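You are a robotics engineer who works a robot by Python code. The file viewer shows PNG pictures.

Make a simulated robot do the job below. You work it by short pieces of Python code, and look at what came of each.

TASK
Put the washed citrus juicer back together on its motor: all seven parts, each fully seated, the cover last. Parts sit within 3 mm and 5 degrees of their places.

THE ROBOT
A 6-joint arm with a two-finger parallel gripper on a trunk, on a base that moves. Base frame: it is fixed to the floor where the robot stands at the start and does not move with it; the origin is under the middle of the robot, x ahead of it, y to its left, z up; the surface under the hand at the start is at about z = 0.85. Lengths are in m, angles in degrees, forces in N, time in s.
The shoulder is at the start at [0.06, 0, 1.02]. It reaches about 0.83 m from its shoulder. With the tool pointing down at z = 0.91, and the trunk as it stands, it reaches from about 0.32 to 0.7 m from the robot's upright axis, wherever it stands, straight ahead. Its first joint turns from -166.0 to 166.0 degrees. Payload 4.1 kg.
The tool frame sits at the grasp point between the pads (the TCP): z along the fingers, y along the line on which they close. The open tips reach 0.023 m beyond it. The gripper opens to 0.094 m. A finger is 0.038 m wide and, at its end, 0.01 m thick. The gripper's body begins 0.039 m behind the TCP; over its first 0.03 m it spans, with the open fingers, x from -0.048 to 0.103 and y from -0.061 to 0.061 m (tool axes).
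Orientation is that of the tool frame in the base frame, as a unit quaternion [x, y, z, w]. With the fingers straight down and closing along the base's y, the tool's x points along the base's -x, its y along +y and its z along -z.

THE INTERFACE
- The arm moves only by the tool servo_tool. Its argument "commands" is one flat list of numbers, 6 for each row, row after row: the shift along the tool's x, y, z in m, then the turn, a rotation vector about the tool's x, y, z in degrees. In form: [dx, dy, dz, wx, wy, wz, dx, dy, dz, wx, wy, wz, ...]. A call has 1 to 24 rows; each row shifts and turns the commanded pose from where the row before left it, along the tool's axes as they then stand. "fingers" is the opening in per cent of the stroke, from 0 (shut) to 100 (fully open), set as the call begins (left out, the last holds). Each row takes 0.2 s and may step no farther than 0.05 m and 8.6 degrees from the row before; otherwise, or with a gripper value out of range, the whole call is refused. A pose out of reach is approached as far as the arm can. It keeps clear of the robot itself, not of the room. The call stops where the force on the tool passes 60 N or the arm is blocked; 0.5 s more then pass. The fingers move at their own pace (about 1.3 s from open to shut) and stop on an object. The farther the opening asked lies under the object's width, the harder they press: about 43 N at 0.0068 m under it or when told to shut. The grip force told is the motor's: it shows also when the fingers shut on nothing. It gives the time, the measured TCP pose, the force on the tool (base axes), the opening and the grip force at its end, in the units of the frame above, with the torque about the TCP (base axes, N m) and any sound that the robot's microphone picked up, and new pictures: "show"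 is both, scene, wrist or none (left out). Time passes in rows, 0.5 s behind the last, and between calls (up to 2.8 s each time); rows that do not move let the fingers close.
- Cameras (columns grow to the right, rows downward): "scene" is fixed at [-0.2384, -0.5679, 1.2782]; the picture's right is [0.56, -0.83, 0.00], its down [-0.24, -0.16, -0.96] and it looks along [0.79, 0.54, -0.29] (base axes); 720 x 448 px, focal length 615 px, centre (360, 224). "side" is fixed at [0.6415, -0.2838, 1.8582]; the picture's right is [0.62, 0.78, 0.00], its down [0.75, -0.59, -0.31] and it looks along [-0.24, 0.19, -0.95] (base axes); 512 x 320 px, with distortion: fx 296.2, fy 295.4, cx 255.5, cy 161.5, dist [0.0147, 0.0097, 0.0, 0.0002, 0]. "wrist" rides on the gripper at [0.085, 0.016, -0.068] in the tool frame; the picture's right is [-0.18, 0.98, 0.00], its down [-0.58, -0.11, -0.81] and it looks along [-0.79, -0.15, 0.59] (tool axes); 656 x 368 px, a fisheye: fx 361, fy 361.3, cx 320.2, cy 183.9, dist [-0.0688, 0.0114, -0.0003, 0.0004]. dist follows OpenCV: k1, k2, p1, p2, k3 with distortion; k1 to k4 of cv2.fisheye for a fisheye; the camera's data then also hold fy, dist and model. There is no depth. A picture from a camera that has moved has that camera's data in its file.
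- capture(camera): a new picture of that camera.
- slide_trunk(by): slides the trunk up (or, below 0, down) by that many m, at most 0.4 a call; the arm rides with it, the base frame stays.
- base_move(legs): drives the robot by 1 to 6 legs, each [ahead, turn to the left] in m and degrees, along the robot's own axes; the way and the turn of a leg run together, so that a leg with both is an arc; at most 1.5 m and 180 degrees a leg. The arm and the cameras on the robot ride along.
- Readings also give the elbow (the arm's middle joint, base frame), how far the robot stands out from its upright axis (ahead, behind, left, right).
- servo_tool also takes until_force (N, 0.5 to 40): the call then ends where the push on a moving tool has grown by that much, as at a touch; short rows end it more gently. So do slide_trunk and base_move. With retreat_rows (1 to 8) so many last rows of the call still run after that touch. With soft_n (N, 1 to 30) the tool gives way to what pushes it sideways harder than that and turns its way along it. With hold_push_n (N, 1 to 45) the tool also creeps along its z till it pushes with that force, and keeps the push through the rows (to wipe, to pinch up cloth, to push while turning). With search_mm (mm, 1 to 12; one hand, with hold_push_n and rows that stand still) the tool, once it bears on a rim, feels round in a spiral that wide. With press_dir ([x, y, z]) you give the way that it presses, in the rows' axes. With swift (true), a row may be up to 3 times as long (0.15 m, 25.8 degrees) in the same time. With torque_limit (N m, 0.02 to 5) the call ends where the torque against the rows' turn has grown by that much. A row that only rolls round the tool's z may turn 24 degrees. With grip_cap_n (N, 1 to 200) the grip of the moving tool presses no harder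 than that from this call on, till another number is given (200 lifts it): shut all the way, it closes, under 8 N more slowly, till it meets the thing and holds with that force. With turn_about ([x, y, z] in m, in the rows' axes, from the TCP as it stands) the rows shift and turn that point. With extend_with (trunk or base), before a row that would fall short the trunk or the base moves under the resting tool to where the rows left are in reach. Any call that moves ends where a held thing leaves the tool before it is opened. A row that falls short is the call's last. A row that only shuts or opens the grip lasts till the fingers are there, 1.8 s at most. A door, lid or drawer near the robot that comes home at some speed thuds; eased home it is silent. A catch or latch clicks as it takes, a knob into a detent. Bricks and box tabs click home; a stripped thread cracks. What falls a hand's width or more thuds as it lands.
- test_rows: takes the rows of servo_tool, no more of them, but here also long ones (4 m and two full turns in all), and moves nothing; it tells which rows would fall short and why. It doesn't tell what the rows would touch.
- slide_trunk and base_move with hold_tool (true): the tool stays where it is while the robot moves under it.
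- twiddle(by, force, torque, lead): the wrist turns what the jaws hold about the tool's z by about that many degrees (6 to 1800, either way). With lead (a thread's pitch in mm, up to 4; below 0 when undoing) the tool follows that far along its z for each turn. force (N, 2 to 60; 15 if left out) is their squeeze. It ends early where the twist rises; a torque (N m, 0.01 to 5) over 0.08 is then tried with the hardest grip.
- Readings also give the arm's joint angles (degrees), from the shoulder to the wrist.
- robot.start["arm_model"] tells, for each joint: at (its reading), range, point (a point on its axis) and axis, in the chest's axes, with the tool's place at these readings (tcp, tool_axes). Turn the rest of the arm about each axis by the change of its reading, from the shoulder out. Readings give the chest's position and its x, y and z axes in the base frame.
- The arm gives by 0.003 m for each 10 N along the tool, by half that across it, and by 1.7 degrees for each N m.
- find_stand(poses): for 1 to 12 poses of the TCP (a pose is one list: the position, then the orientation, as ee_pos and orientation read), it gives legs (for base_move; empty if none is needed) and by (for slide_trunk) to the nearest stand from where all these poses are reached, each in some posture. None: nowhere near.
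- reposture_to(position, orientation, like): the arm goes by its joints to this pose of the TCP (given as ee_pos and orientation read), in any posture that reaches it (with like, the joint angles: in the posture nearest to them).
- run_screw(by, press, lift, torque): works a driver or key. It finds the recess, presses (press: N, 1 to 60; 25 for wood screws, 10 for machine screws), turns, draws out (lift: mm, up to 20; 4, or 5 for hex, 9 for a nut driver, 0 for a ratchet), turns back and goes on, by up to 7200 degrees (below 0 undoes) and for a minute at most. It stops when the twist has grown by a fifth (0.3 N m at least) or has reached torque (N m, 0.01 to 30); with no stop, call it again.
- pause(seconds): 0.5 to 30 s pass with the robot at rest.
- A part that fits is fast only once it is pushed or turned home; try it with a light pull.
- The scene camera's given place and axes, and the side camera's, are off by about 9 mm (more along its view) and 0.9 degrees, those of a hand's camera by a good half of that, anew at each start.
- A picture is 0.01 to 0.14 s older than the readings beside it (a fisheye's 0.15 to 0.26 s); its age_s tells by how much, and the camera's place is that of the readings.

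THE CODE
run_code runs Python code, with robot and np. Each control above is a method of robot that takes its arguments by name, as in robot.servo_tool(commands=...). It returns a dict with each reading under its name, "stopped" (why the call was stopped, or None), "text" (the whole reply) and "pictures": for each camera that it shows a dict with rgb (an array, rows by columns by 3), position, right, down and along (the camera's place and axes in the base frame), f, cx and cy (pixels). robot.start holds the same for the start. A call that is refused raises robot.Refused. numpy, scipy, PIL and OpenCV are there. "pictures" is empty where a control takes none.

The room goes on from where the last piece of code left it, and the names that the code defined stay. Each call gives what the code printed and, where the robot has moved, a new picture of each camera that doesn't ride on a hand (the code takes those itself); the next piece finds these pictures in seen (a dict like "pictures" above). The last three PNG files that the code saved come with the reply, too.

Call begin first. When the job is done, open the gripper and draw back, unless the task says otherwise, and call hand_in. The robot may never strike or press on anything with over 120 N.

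Request:
begin()

```text
The code runs in /workdir/runs/start0.
clock: 0.0
ee_pos: [0.3808, -0.1393, 1.1406]
orientation: [-0.001, 1.0, 0.0, 0.0]
ft_force: [0.0, 0.0, 0.0]
torque: [-0.01, 0.01, -0.01]
finger_gap: 0.0943
gripper_force: 0.1
joint angles: [23.6, -4.6, 0.0, 103.6, 0.0, 80.9, -23.6]
elbow: [0.0703, -0.0068, 1.335]
trunk travel left (down, up): [-0.45, 0.14]
robot x, y, heading: [-0.0023, -0.0019, -0.2]
stands out: [0.429, 0.255, 0.269, 0.268]
chest position: [0.0009, 0.0011, 1.0201]
chest axes: [[1.0, 0.0, 0.0], [0.0, 1.0, 0.0], [0.0, 0.0, 1.0]]
at 0 s; pictures: scene, side
```

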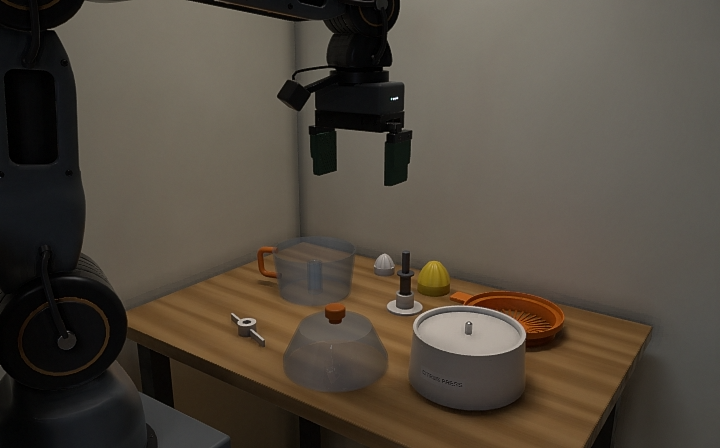

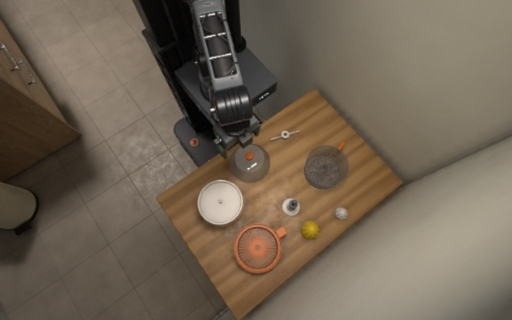

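```python
from PIL import Image
import cv2
print(robot.start.keys())
print(robot.start['arm_model'])
for k,v in robot.start['pictures'].items():
    print(k,{a:b for a,b in v.items() if a!='rgb'})
def save(rgb,name,box=None,s=1):
    im=Image.fromarray(rgb)
    if box: im=im.crop(box)
    im=im.resize((int(im.width*s),int(im.height*s)),Image.BICUBIC)
    im.save(name)
P=robot.start['pictures']
save(P['scene']['rgb'],'a.png',(210,220,590,430),4)
save(P['side']['rgb'],'b.png',(170,100,390,300),5)
r=robot.capture(camera='wrist')
print(r.keys())
w=r['pictures']['wrist']
print({a:b for a,b in w.items() if a!='rgb'})
save(w['rgb'],'c.png',None,2)
```

```text
dict_keys(['stopped', 'text', 'clock', 'ee_pos', 'orientation', 'ft_force', 'torque', 'finger_gap', 'gripper_force', 'joint angles', 'elbow', 'trunk travel left (down, up)', 'robot x, y, heading', 'stands out', 'chest position', 'chest axes', 'pictures', 'arm_model'])
{'at': [23.62, -4.55, 0.0, 103.62, 0.0, 80.93, -23.61], 'range': [[-164.0, 164.0], [-84.0, 118.0], [0.0, 0.0], [2.0, 147.0], [-164.0, 164.0], [-115.0, 115.0], [-172.0, 172.0]], 'point': [[0.06, 0.0, -0.1608], [0.06, 0.0, 0.0001], [0.0532, 0.0029, 0.0934], [0.0704, -0.0046, 0.3141], [0.1732, -0.0495, 0.3329], [0.3804, -0.1401, 0.2968], [0.3804, -0.1401, 0.2268]], 'axis': [[0.0, 0.0, -1.0], [0.4006, 0.9162, 0.0], [0.0, 0.0, 0.0], [0.4006, 0.9162, 0.0], [0.9048, -0.3956, -0.1576], [0.4006, 0.9162, -0.0001], [0.0, -0.0001, -1.0]], 'slides': [False, False, False, False, False, False, False], 'tcp': [0.3804, -0.1401, 0.1198], 'tool_axes': [[-1.0, 0.0, 0.0], [0.0, 1.0, -0.0001], [0.0, -0.0001, -1.0]]}
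scene {'position': array([-0.2384, -0.5679,  1.2782]), 'right': array([ 0.5595, -0.8288,  0.    ]), 'down': array([-0.2389, -0.1613, -0.9576]), 'along': array([ 0.7937,  0.5358, -0.2882]), 'f': 615.4, 'cx': 360.0, 'cy': 224.0, 'age_s': 0.069}
wrist {'position': array([ 0.2948, -0.1244,  1.2078]), 'right': array([1.834e-01, 9.830e-01, 3.000e-04]), 'down': array([ 0.5811, -0.1086,  0.8066]), 'along': array([ 0.7929, -0.1478, -0.5911]), 'f': 361.0, 'cx': 320.2, 'cy': 183.9, 'fy': 361.3, 'dist': array([-0.0688,  0.0114, -0.0003,  0.0004]), 'model': 'fisheye', 'age_s': 0.239}
side {'position': array([ 0.6415, -0.2838,  1.8582]), 'right': array([0.62  , 0.7846, 0.    ]), 'down': array([ 0.7469, -0.5903, -0.306 ]), 'along': array([-0.2401,  0.1898, -0.952 ]), 'f': 296.2, 'cx': 255.5, 'cy': 161.5, 'fy': 295.4, 'dist': array([0.0147, 0.0097, 0.    , 0.0002, 0.    ]), 'model': 'radial', 'age_s': 0.095}
dict_keys(['stopped', 'text', 'taken', 'pictures'])
{'position': array([ 0.2948, -0.1244,  1.2078]), 'right': array([1.834e-01, 9.830e-01, 3.000e-04]), 'down': array([ 0.5811, -0.1086,  0.8066]), 'along': array([ 0.7929, -0.1478, -0.5911]), 'f': 361.0, 'cx': 320.2, 'cy': 183.9, 'fy': 361.3, 'dist': array([-0.0688,  0.0114, -0.0003,  0.0004]), 'model': 'fisheye', 'age_s': 0.239}
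at 0 s; pictures: a.png, b.png, c.png
```

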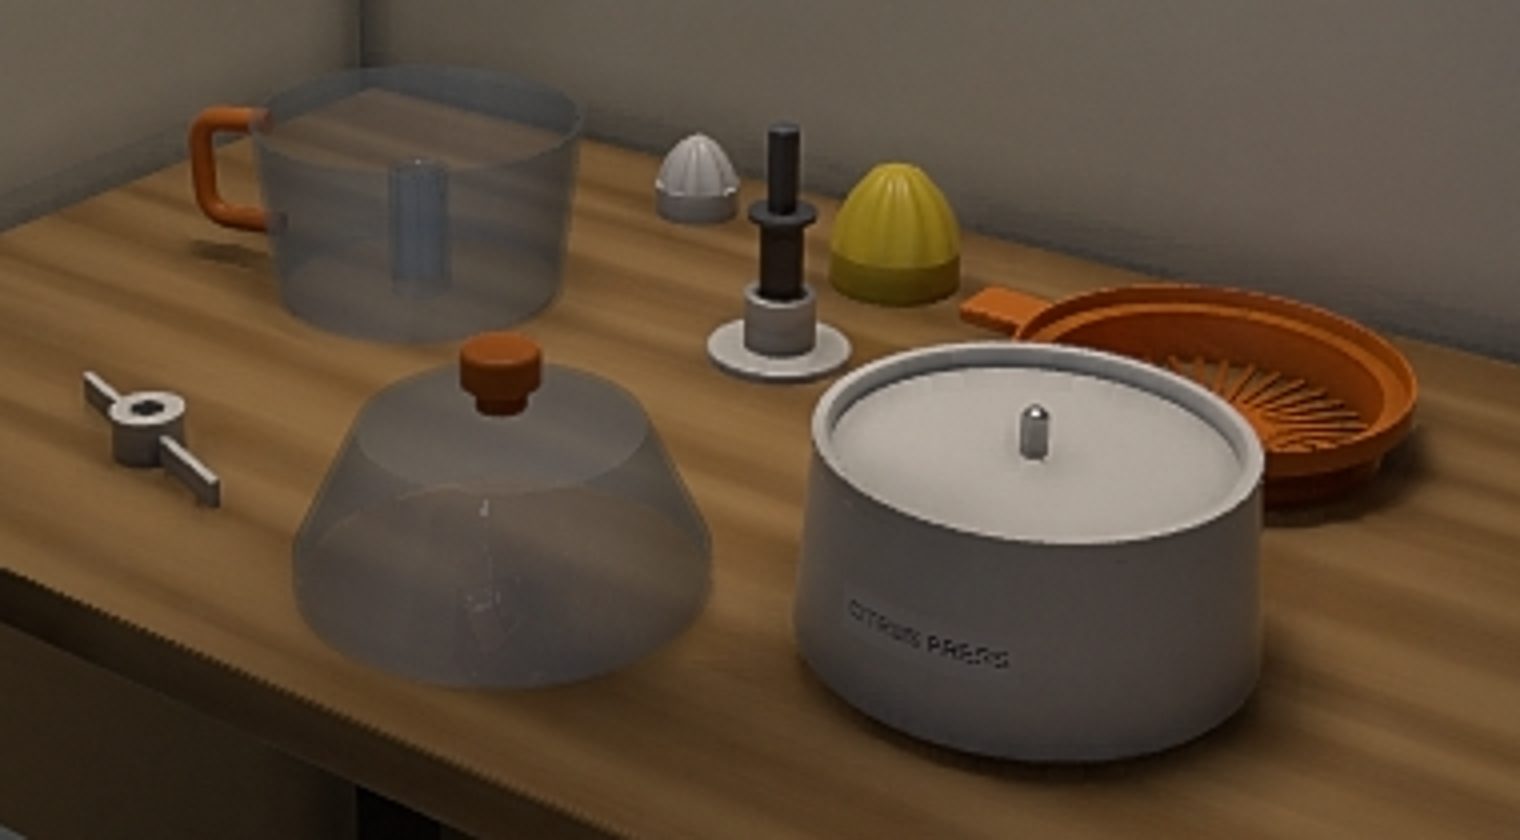

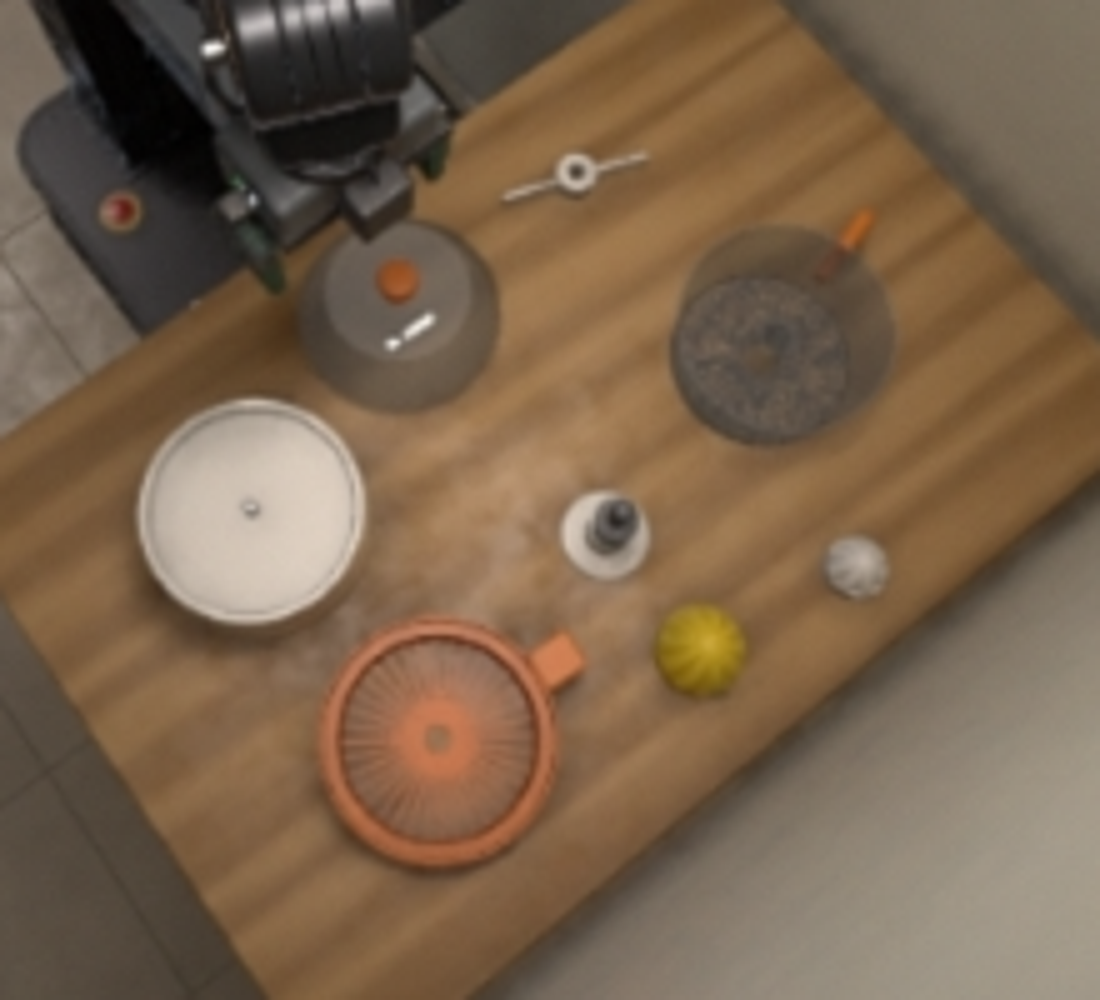

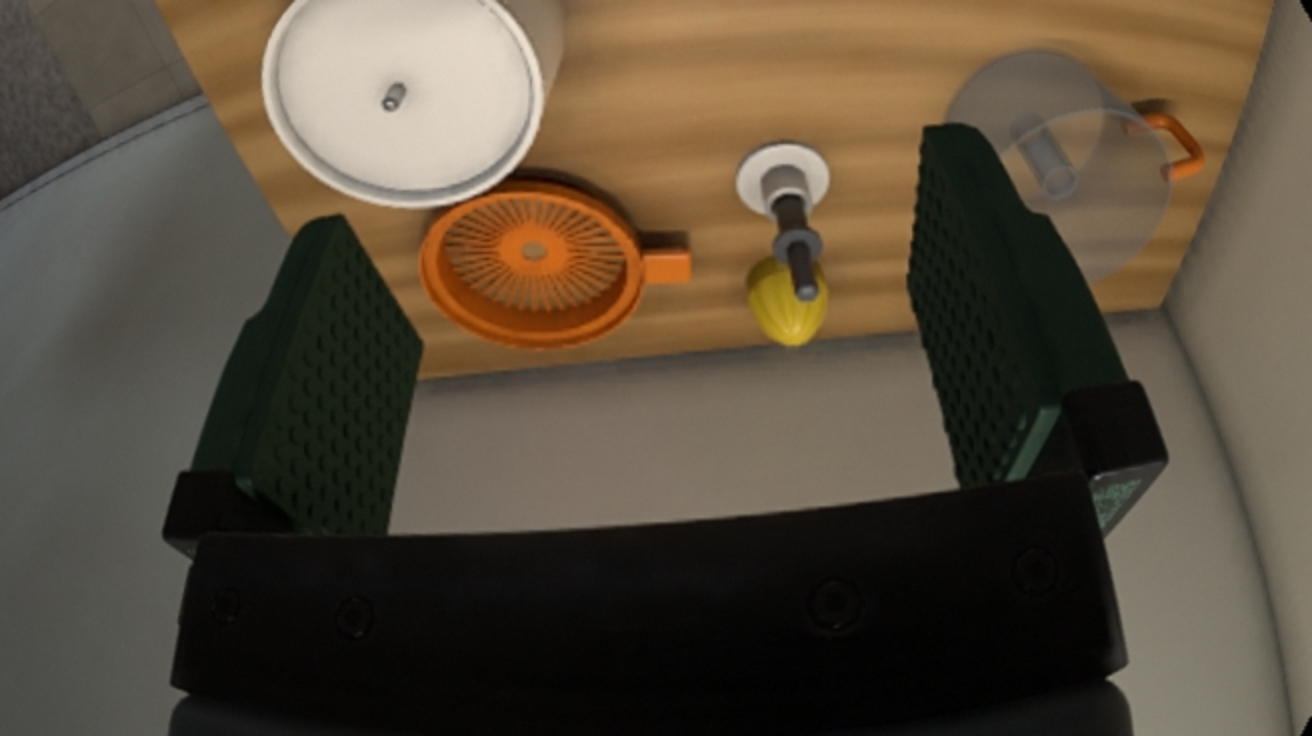

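```python
from scipy.spatial.transform import Rotation as Rot
np.set_printoptions(precision=4,suppress=True)
def camR(c): 
    M=np.array([c['right'],c['down'],c['along']]).T
    U,_,Vt=np.linalg.svd(M); return U@Vt
def ray(c,uv):
    x=(uv[0]-c['cx'])/c['f']; y=(uv[1]-c['cy'])/c.get('fy',c['f'])
    m=c.get('model')
    if m=='fisheye':
        k=c['dist']; rd=np.hypot(x,y); th=rd
        for _ in range(20):
            th=rd/(1+k[0]*th**2+k[1]*th**4+k[2]*th**6+k[3]*th**8)
        d=np.array([x/max(rd,1e-9)*np.sin(th),y/max(rd,1e-9)*np.sin(th),np.cos(th)])
    elif m=='radial':
        p=cv2.undistortPoints(np.array([[[x,y]]],float),np.eye(3),np.array(c['dist']))[0,0]
        d=np.array([p[0],p[1],1.])
    else: d=np.array([x,y,1.])
    d=camR(c)@d
    return np.array(c['position']),d/np.linalg.norm(d)
def proj(c,X):
    X=np.atleast_2d(X); p=(X-c['position'])@camR(c)
    m=c.get('model')
    if m=='fisheye':
        k=c['dist']; r=np.hypot(p[:,0],p[:,1]); th=np.arctan2(r,p[:,2])
        rd=th*(1+k[0]*th**2+k[1]*th**4+k[2]*th**6+k[3]*th**8)
        x=p[:,0]/np.maximum(r,1e-12)*rd; y=p[:,1]/np.maximum(r,1e-12)*rd
    else:
        x=p[:,0]/p[:,2]; y=p[:,1]/p[:,2]
        if m=='radial':
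            k1,k2,p1,p2,k3=c['dist']; r2=x*x+y*y; g=1+k1*r2+k2*r2**2+k3*r2**3
            x,y=x*g+2*p1*x*y+p2*(r2+2*x*x), y*g+p1*(r2+2*y*y)+2*p2*x*y
    return np.c_[x*c['f']+c['cx'],y*c.get('fy',c['f'])+c['cy']]
def tri(obs):
    A=np.zeros((3,3));b=np.zeros(3);rs=[]
    for c,uv in obs:
        o,d=ray(c,uv);M=np.eye(3)-np.outer(d,d);A+=M;b+=M@o;rs.append((o,M))
    X=np.linalg.solve(A,b)
    return X,np.array([np.linalg.norm(M@(X-o)) for o,M in rs])
def onz(c,uv,z):
    o,d=ray(c,uv);return o+d*(z-o[2])/d[2]
S0=P['scene'];D0=P['side'];W0=w
a=lambda u,v:(210+u/4-.5,220+v/4-.5)
b=lambda u,v:(170+u/5-.5,100+v/5-.5)
c_=lambda u,v:(u/2-.5,v/2-.5)
print('pin',tri([(S0,a(1035,407)),(D0,b(251,508)),(W0,c_(390,103))]))
print('spindle top',tri([(S0,a(783,127)),(D0,b(621,510)),(W0,c_(806,292))]))
print('knob',tri([(S0,a(501,347)),(D0,b(398,277))]))
print('wiper',tri([(S0,a(147,407)),(D0,b(577,172))]))
print('small cone',tri([(S0,a(697,136)),(D0,b(861,567))]))
print('big cone',tri([(S0,a(897,167)),(D0,b(708,648)),(W0,c_(795,338))]))
print('jug tube',tri([(S0,a(418,165)),(D0,b(775,338)),(W0,c_(1060,182))]))
print('strainer hole',tri([(D0,b(438,738)),(W0,c_(534,251))]))
print('tab',tri([(S0,a(1005,300)),(D0,b(560,660)),(W0,c_(668,268))]))
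for uv in [(128,311),(652,326)]: print(onz(S0,uv,0.85))
for uv in [(158,197),(317,90),(403,184),(240,318)]: print(onz(D0,uv,0.85))
```

```text
pin (array([ 0.4417, -0.2727,  0.9274]), array([0.0046, 0.0041, 0.0006]))
spindle top (array([ 0.59  , -0.0918,  0.9467]), array([0.0055, 0.0031, 0.0036]))
knob (array([ 0.3787, -0.1051,  0.9307]), array([0.0042, 0.0042]))
wiper (array([0.3761, 0.0608, 0.8644]), array([0.003, 0.003]))
small cone (array([0.7099, 0.0196, 0.8841]), array([0.002, 0.002]))
big cone (array([ 0.6882, -0.0948,  0.9002]), array([0.0056, 0.0028, 0.0051]))
jug tube (array([0.5613, 0.0761, 0.9043]), array([0.0053, 0.0012, 0.0051]))
strainer hole (array([ 0.6217, -0.2611,  0.8529]), array([0.0003, 0.0003]))
tab (array([ 0.6357, -0.1726,  0.8724]), array([0.006 , 0.0041, 0.0026]))
[0.3165 0.2665 0.85  ]
[ 0.7384 -0.457   0.85  ]
[ 0.2803 -0.4254  0.85  ]
[0.3061 0.2846 0.85  ]
[0.7696 0.2682 0.85  ]
[ 0.7514 -0.4308  0.85  ]
at 0 s; pictures: none, as the robot has not moved
```

```python
R0=np.array([[-1,0,0],[0,1,0],[0,0,-1.]])
def Rt(yaw=0,pitch=0,roll=0):
    # yaw about base z ; pitch>0 makes the camera look further down
    return Rot.from_euler('z',yaw,degrees=True).as_matrix()@Rot.from_euler('y',pitch,degrees=True).as_matrix()@Rot.from_euler('x',roll,degrees=True).as_matrix()@R0
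ST={'r':robot.start}
def upd(r):
    ST['r']=r; return r
def pose():
    r=ST['r']; return np.array(r['ee_pos']),Rot.from_quat(r['orientation']).as_matrix()
def ypr(R):
    return Rot.from_matrix(R@R0.T).as_euler('ZYX',degrees=True)
def rep(r=None,tag=''):
    r=r or ST['r']; R=Rot.from_quat(r['orientation']).as_matrix()
    print(tag,'t',r['clock'],'p',r['ee_pos'],'ypr',ypr(R).round(1),'F',r['ft_force'],'T',r['torque'],'gap',r['finger_gap'],'g',r['gripper_force'],'stop',r['stopped'])
    for l in r['text'].split('\n'):
        if any(k in l.lower() for k in ['sound','heard','click','thud','short']): print('   >>',l)
def mkrows(p0,Ra,p1,Rb,step=0.03,ang=6,n=None):
    rv=Rot.from_matrix(Ra.T@Rb).as_rotvec()
    if n is None: n=max(1,int(np.ceil(np.linalg.norm(p1-p0)/step)),int(np.ceil(np.degrees(np.linalg.norm(rv))/ang)))
    rows=[];R=Ra.copy();dR=Rot.from_rotvec(rv/n).as_matrix()
    for i in range(n):
        rows.append(list(R.T@((p1-p0)/n))+list(np.degrees(rv/n)));R=R@dR
    return rows
def flat(rows): return [float(x) for r in rows for x in r]
def go(p=None,R=None,step=0.03,ang=6,quiet=False,**kw):
    p0,Ra=pose()
    p=p0 if p is None else np.array(p,float); R=Ra if R is None else R
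    rows=mkrows(p0,Ra,p,R,step,ang)
    for i in range(0,len(rows),24):
        r=upd(robot.servo_tool(commands=flat(rows[i:i+24]),**kw))
        if r['stopped']: break
    if not quiet or r['stopped']: rep(r)
    return r
def test(p,R):
    p0,Ra=pose(); rows=mkrows(p0,Ra,np.array(p,float),R,n=12)
    print(robot.test_rows(commands=flat(rows))['text'])
SH={}
def shot(name,s=2,box=None,flip=True,write=True):
    c=robot.capture(camera='wrist')['pictures']['wrist']
    c['p'],c['R']=pose(); c['gap']=ST['r']['finger_gap']; SH[name]=c
    if write: save(c['rgb'],name+'.png',box,s)
    return c
r=go([0.41,-0.27,1.03],Rt(0,0))
print(r['text'])
shot('m1')
r=go([0.45,-0.27,1.0],Rt(0,15))
print(r['joint angles'])
shot('m2');
```

```text
t 1.7 p [0.4095, -0.2684, 1.0306] ypr [ 0.1 -0.   0.1] F [0.0, 0.7, 0.0] T [-0.01, 0.01, -0.01] gap 0.0943 g 0.1 stop None
clock: 1.7
ee_pos: [0.4095, -0.2684, 1.0306]
orientation: [-0.001, 1.0, 0.001, 0.0]
ft_force: [0.0, 0.7, 0.0]
torque: [-0.01, 0.01, -0.01]
finger_gap: 0.0943
gripper_force: 0.1
joint angles: [37.6, 15.7, 0.0, 98.1, 0.1, 66.2, -37.6]
elbow: [0.1557, -0.0737, 1.3097]
joints allow a turn about the tool's z of: [210.0, -130.0]
trunk travel left (down, up): [-0.45, 0.14]
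robot x, y, heading: [-0.0023, -0.0019, -0.2]
stands out: [0.463, 0.255, 0.269, 0.33]
chest position: [0.0007, 0.0013, 1.0201]
chest axes: [[1.0, 0.0, 0.0002], [0.0, 1.0, -0.0003], [-0.0002, 0.0003, 1.0]]
 t 2.8 p [0.4523, -0.2716, 0.9995] ypr [-0.3 14.9  0.1] F [-0.8, 0.2, -0.2] T [-0.01, -0.02, 0.0] gap 0.0943 g 0.2 stop None
[31.8, 31.0, 0.0, 82.2, -7.8, 79.8, -29.3]
at 3 s; pictures: scene, side, m1.png, m2.png
```

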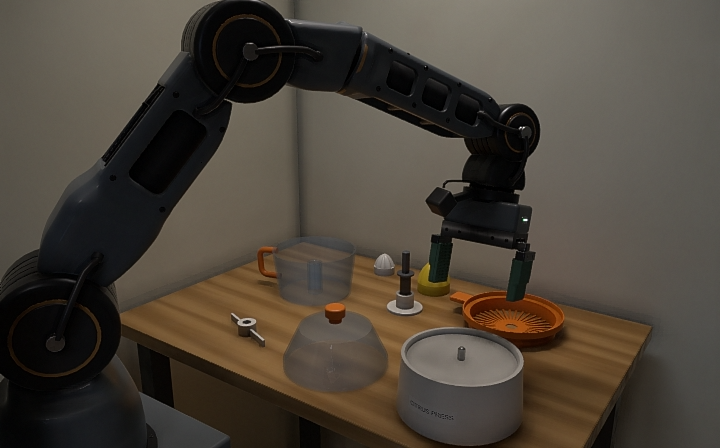

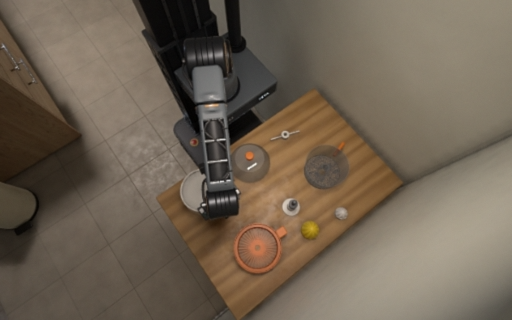

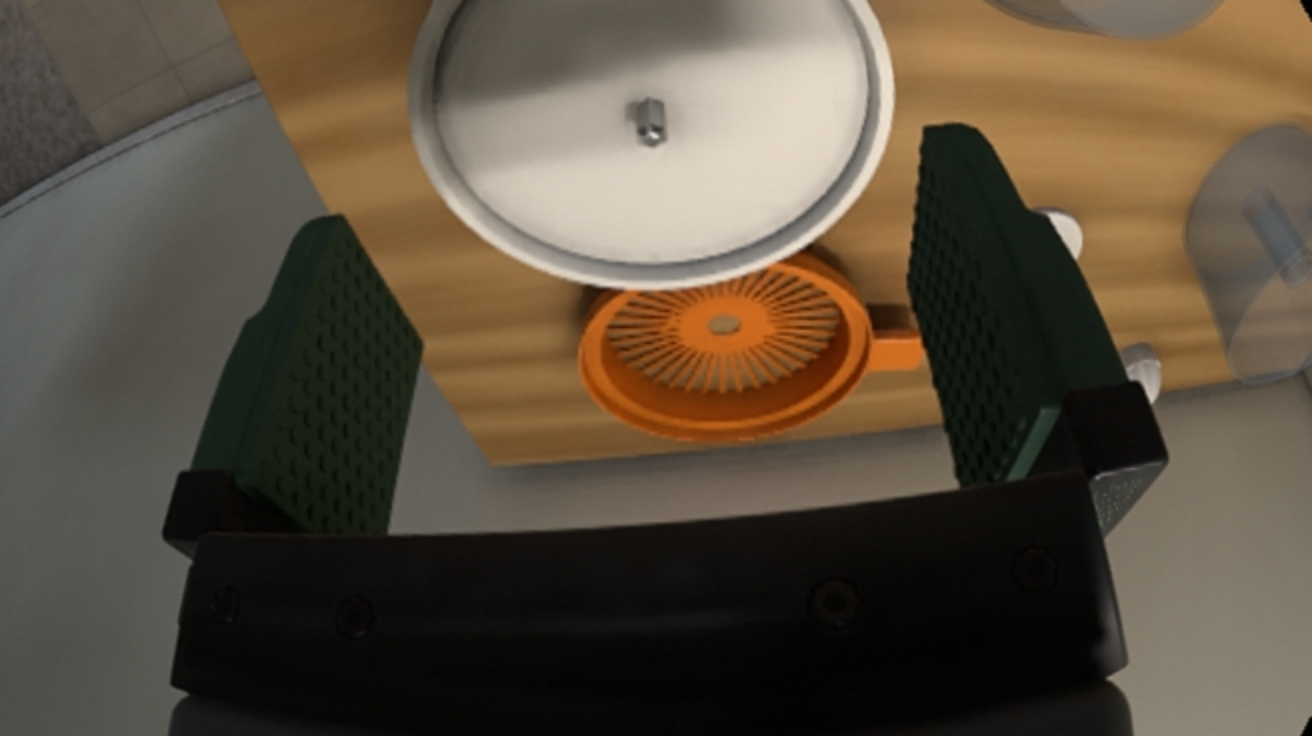

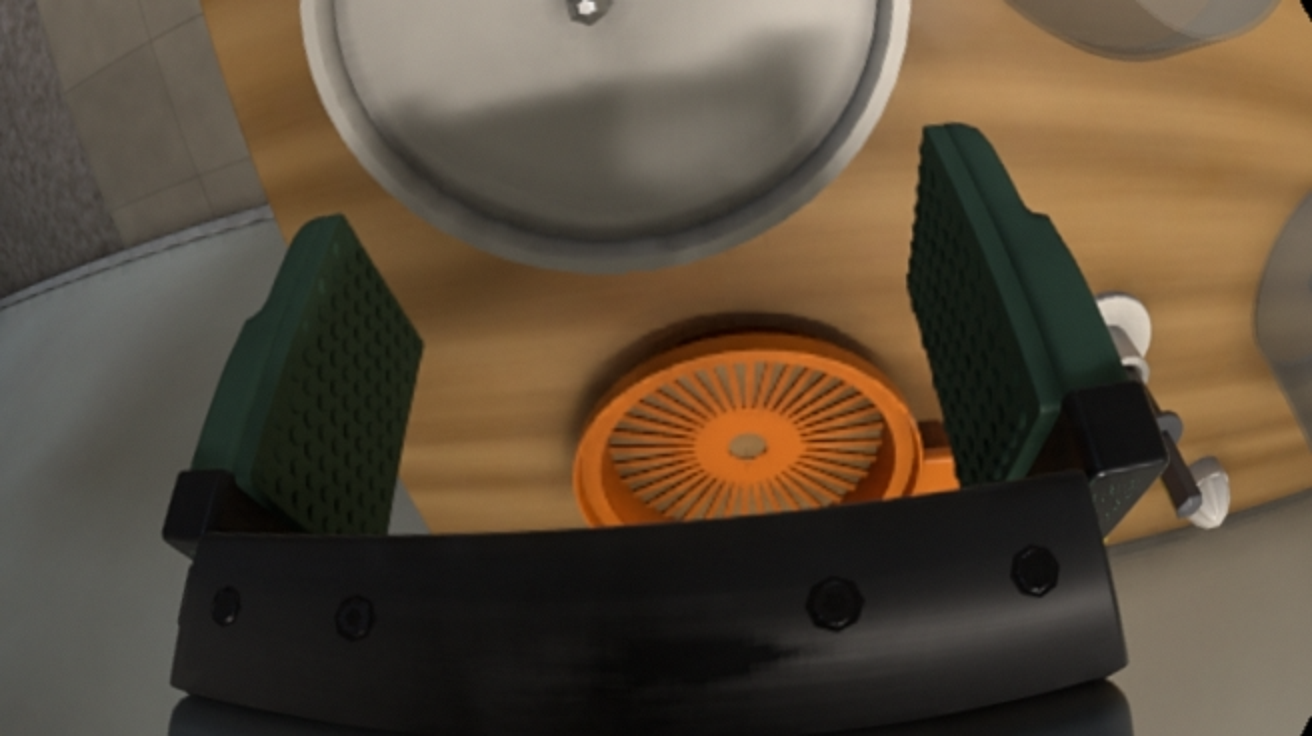

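```python
S1=seen['scene'];D1=seen['side']
print('start', onz(W0,c_(390,103),0.928), onz(S0,a(1035,407),0.928))
print('m1',onz(SH['m1'],c_(652,132),0.928))
print('m2',onz(SH['m2'],c_(587,8),0.928))
print('scene now',onz(S1,(461.5,347),0.928))
r=go([0.36,-0.30,1.05],Rt(0,15))
c=shot('m3')
s2=robot.capture(camera='scene')['pictures']['scene']
save(s2['rgb'],'a.png',(210,220,590,448),4)
```

```text
start [ 0.441  -0.2717  0.928 ] [ 0.4423 -0.2775  0.928 ]
m1 [ 0.4413 -0.2725  0.928 ]
m2 [ 0.41   -0.2792  0.928 ]
scene now [ 0.3736 -0.3     0.928 ]
 t 4.3 p [0.3592, -0.3011, 1.0489] ypr [ 0.1 14.9 -0.2] F [0.2, 0.0, 0.3] T [0.01, 0.01, 0.0] gap 0.0943 g 0.0 stop None
at 4 s; pictures: scene, side, m3.png, a.png
```

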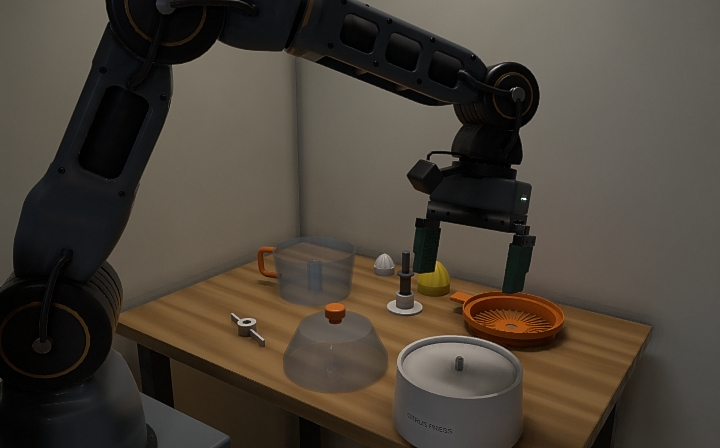

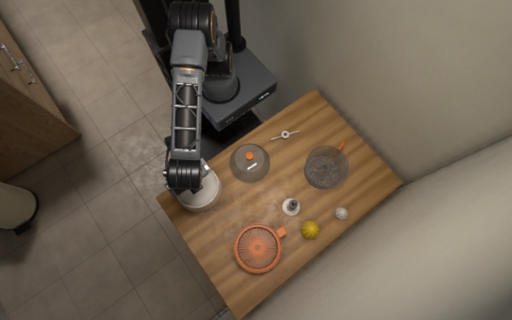

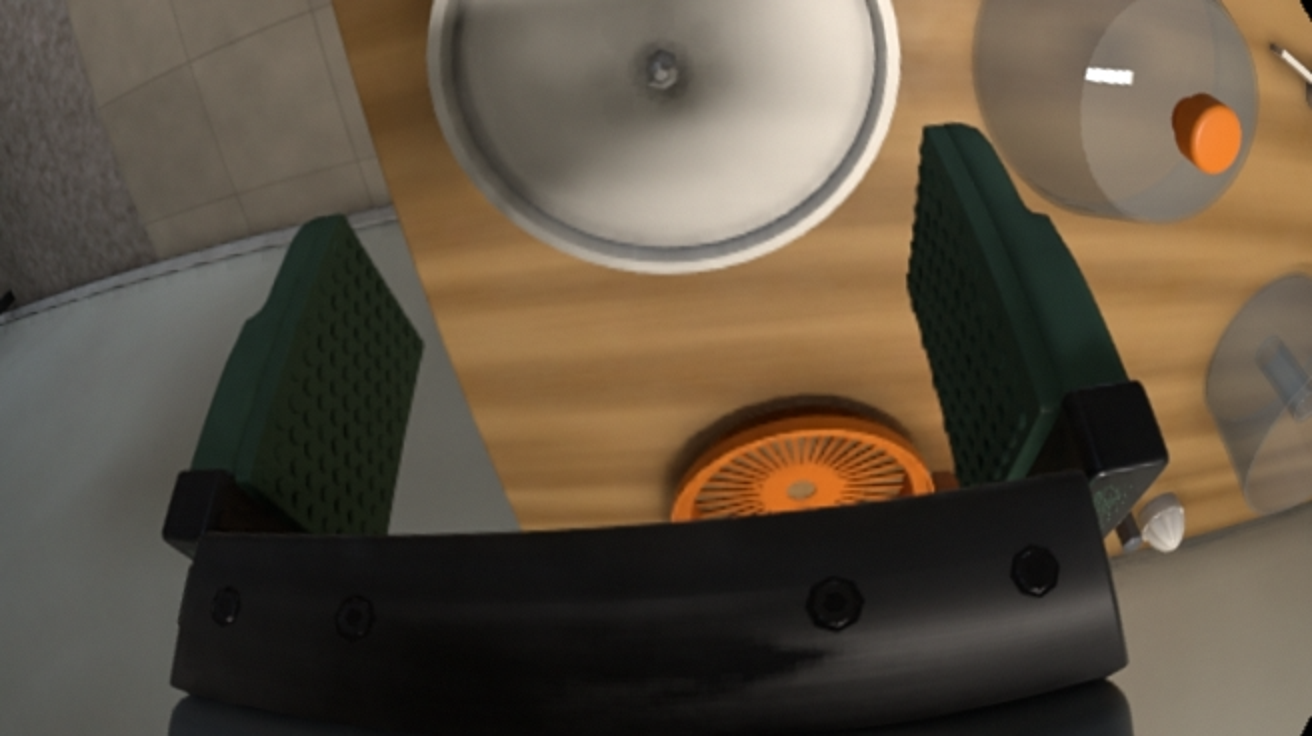

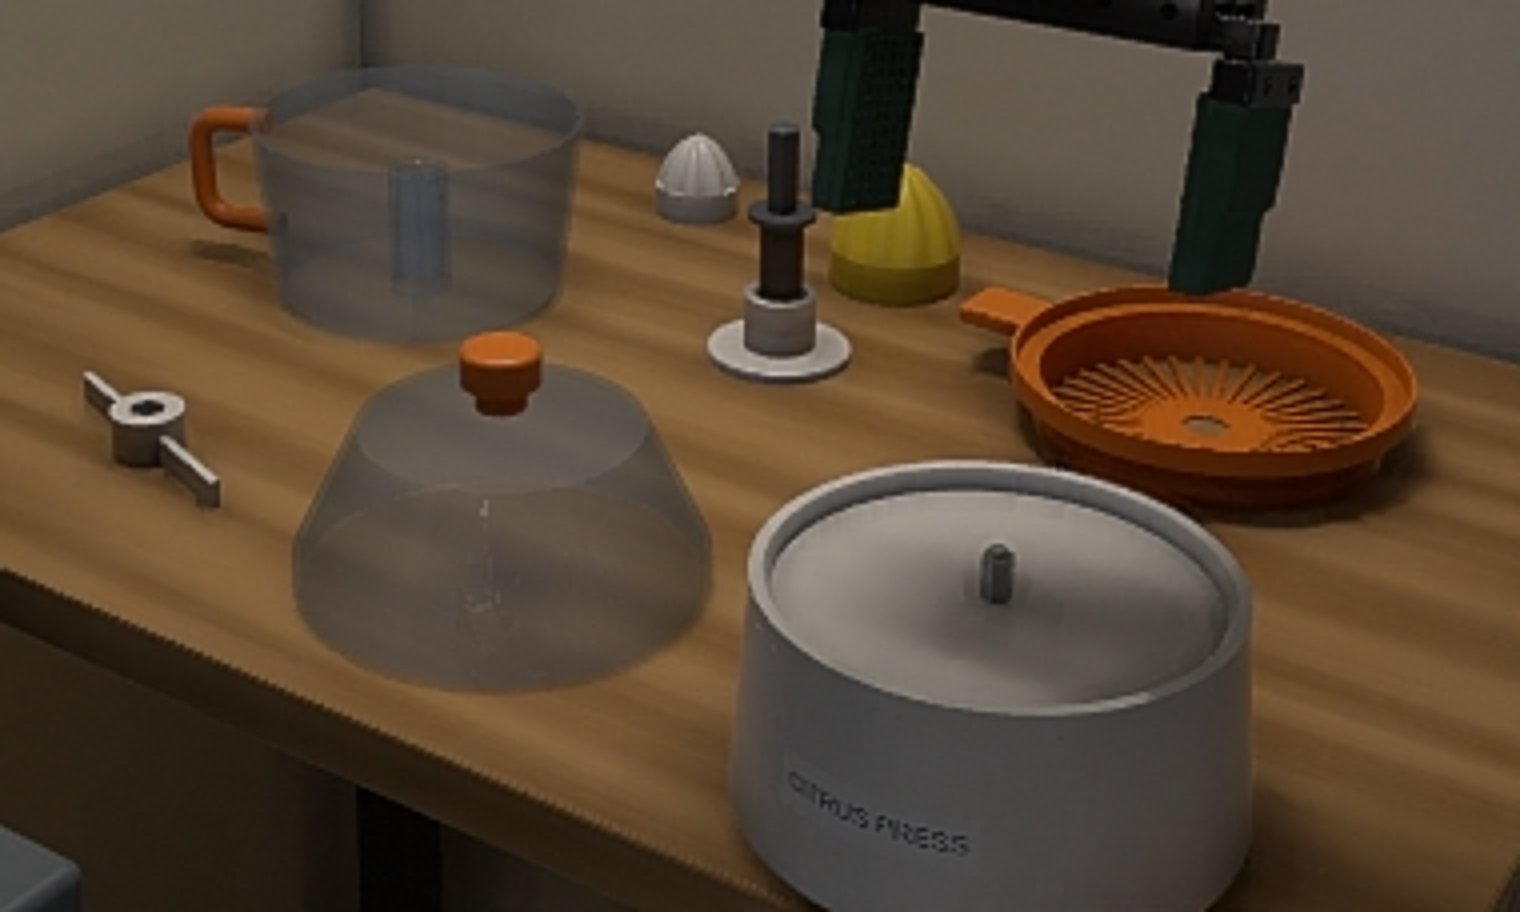

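```python
print('m3',onz(SH['m3'],c_(662,70),0.928))
print('scene',onz(S1,a(998,548),0.928))
r=upd(robot.pause(seconds=0.5)); rep()
c=shot('m4')
s3=robot.capture(camera='scene')['pictures']['scene']
save(s3['rgb'],'a.png',(210,220,590,448),4)
```

```text
m3 [ 0.3485 -0.3005  0.928 ]
scene [ 0.3511 -0.3074  0.928 ]
 t 4.8 p [0.3588, -0.3007, 1.0489] ypr [ 0.1 14.9 -0.2] F [0.5, -0.1, 0.1] T [-0.05, 0.01, -0.01] gap 0.0943 g 0.1 stop None
at 5 s; pictures: scene, side, m4.png, a.png
```

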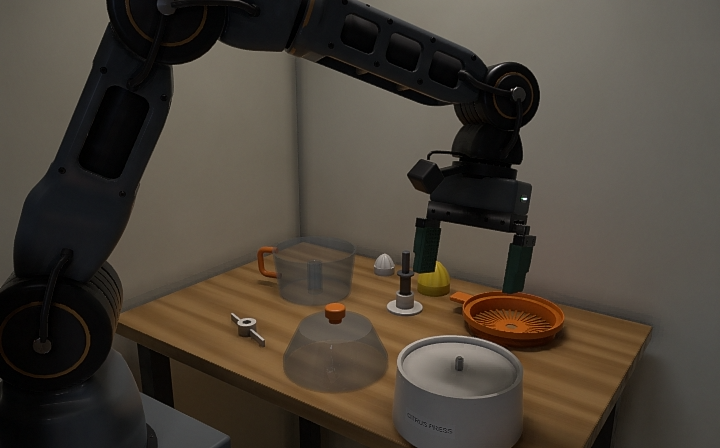

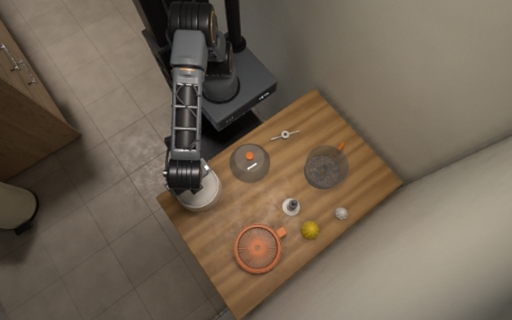

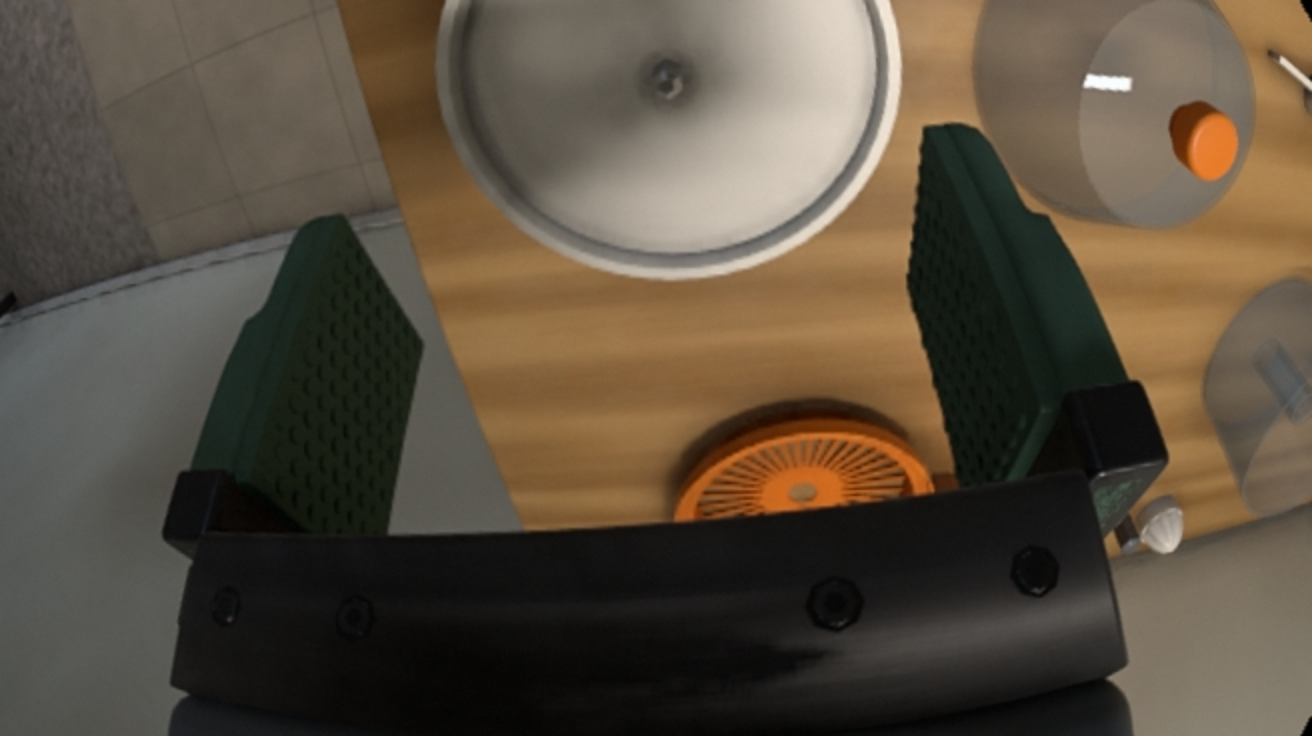

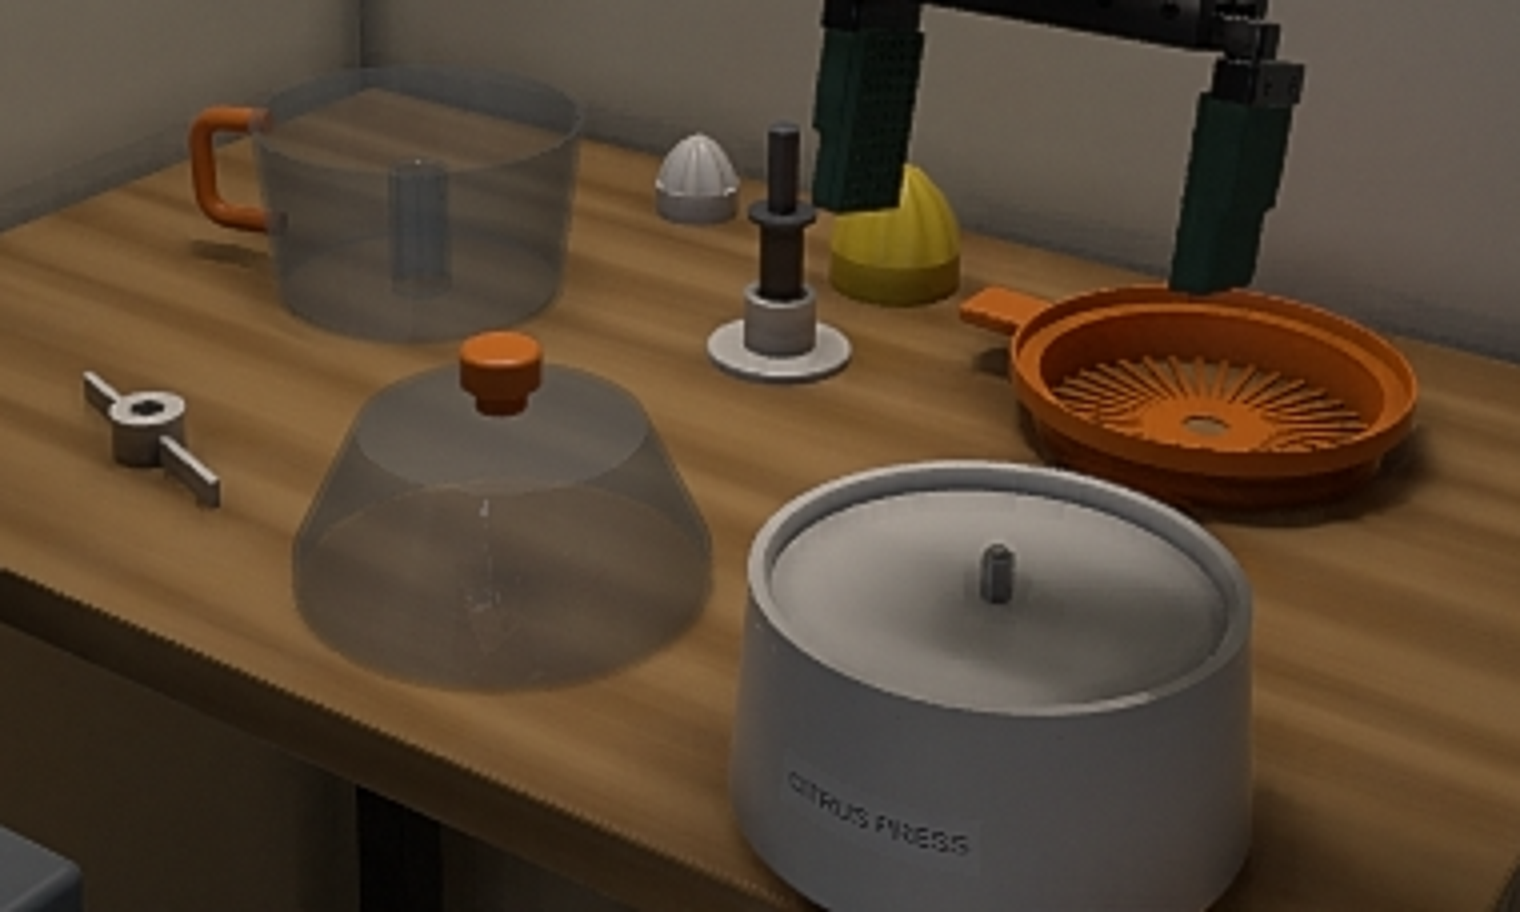

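```python
c=SH['m4']
CT=c['R'].T@(c['position']-c['p']); CR=c['R'].T@camR(c)
print(CT,CR)
def shot(name,s=2,box=None,write=True,wait=0.5):
    if wait: upd(robot.pause(seconds=wait))
    c=robot.capture(camera='wrist')['pictures']['wrist']
    c['p'],c['R']=pose(); c['gap']=ST['r']['finger_gap']; SH[name]=c
    if write: save(c['rgb'],name+'.png',box,s)
    return c
def lookpose(X,yaw,pitch,dist,uv=(320,110),roll=0):
    R=Rt(yaw,pitch,roll)
    cc=dict(SH['m4']); cc.update(position=CT,right=CR[:,0],down=CR[:,1],along=CR[:,2])
    o,d=ray(cc,uv)
    return np.array(X)-R@(o+dist*d),R
PIN=np.array([0.349,-0.30,0.925])
for yaw,pitch,dist in [(0,0,0.17),(0,20,0.15),(-50,0,0.17),(-100,10,0.17),(-150,0,0.17),(-180,25,0.17),(60,0,0.17),(110,10,0.17)]:
    p,R=lookpose(PIN,yaw,pitch,dist); print(yaw,pitch,p); test(p,R)
```

```text
[ 0.0853  0.0149 -0.0679] [[-0.1856 -0.5825 -0.7914]
 [ 0.9826 -0.1096 -0.1497]
 [ 0.0005 -0.8054  0.5927]]
0 0 [ 0.3228 -0.2937  0.9837]
every row is in reach
0 20 [ 0.3517 -0.2962  0.9706]
every row is in reach
-50 0 [ 0.337  -0.2759  0.9837]
every row is in reach
-100 10 [ 0.3579 -0.2857  0.9873]
every row is in reach
-150 0 [ 0.3748 -0.2923  0.9837]
every row is in reach
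-180 25 [ 0.3479 -0.3063  0.9893]
would fall short: row 9, 10, 11, 12 (row 9: joint 6 at its end (1 is at the shoulder); short by 0.004 m and 9.0 degrees; another posture of the arm reaches the last pose; with extend_with the robot looks for a place from which the rows are in reach)
60 0 [ 0.3305 -0.3195  0.9837]
every row is in reach
110 10 [ 0.3484 -0.3168  0.9873]
every row is in reach
at 5 s; pictures: scene, side
```

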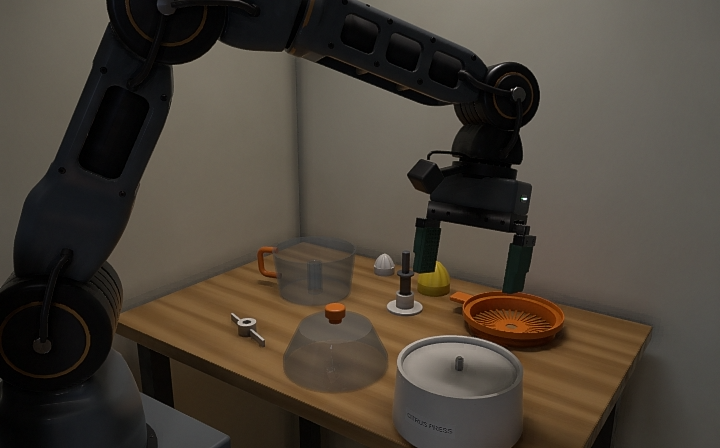

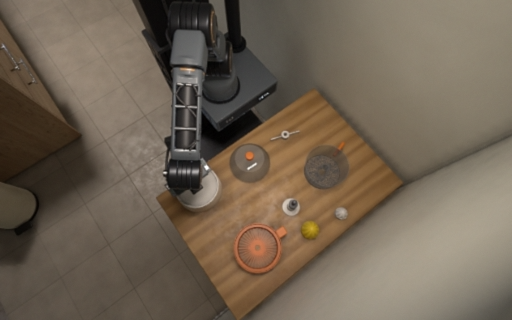

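```python
views=[(0,0,0.17),(0,25,0.16),(-50,0,0.17),(-100,10,0.17),(-150,0,0.17),(-60,25,0.2),(60,0,0.17),(110,10,0.17),(50,28,0.16)]
for i,(yaw,pitch,dist) in enumerate(views):
    p,R=lookpose(PIN,yaw,pitch,dist); r=go(p,R,ang=8)
    shot('k%d'%i,write=False)
def mosaic(names,fn,cols=3,s=1,box=None):
    ims=[Image.fromarray(SH[n]['rgb']) if isinstance(n,str) else Image.fromarray(n) for n in names]
    if box: ims=[im.crop(box) for im in ims]
    w_,h_=int(ims[0].width*s),int(ims[0].height*s)
    M=Image.new('RGB',(w_*cols,h_*((len(ims)+cols-1)//cols)))
    for i,im in enumerate(ims): M.paste(im.resize((w_,h_),Image.BICUBIC),((i%cols)*w_,(i//cols)*h_))
    M.save(fn)
mosaic(['k%d'%i for i in range(9)],'a.png')
mosaic(['k%d'%i for i in range(9)],'b.png',s=6,box=(285,70,355,140))
```

```text
t 5.9 p [0.3193, -0.2915, 0.9866] ypr [ 0.1  0.1 -0.3] F [0.1, -0.4, 0.0] T [-0.03, -0.02, 0.01] gap 0.0943 g 0.0 stop None
 t 7.6 p [0.3546, -0.2975, 0.9779] ypr [-0.3 24.8  0.4] F [-0.2, -0.9, 0.8] T [0.02, -0.02, -0.02] gap 0.0943 g 0.1 stop None
 t 9.7 p [0.3369, -0.2753, 0.9853] ypr [-49.6   0.3  -0.2] F [-0.4, 0.2, 0.1] T [0.02, 0.0, -0.02] gap 0.0943 g 0.2 stop None
 t 12.0 p [0.3581, -0.2877, 0.9848] ypr [-100.6   10.3    0. ] F [-0.4, 0.4, -0.9] T [-0.01, -0.03, -0.02] gap 0.0943 g 0.0 stop None
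 t 14.4 p [0.3735, -0.2909, 0.9846] ypr [-150.1    0.1    0.4] F [0.1, 0.1, 0.2] T [0.0, 0.0, -0.03] gap 0.0943 g 0.0 stop None
 t 17.6 p [0.3567, -0.2883, 1.0164] ypr [-59.9  25.   -0.1] F [-0.9, 0.9, -0.4] T [0.0, 0.02, 0.0] gap 0.0943 g 0.1 stop None
 t 21.8 p [0.3271, -0.3188, 0.9864] ypr [60.   0.1 -0.1] F [0.0, 0.4, 0.8] T [-0.03, -0.01, -0.02] gap 0.0943 g 0.0 stop None
 t 24.1 p [0.349, -0.3181, 0.9865] ypr [110.   10.2  -0.2] F [0.4, -1.0, 0.9] T [-0.04, -0.01, -0.01] gap 0.0943 g 0.0 stop None
 t 26.7 p [0.3505, -0.2916, 0.9793] ypr [49.8 28.  -0.3] F [1.0, 0.5, 0.5] T [-0.02, 0.02, 0.01] gap 0.0943 g 0.1 stop None
at 27 s; pictures: scene, side, a.png, b.png
```

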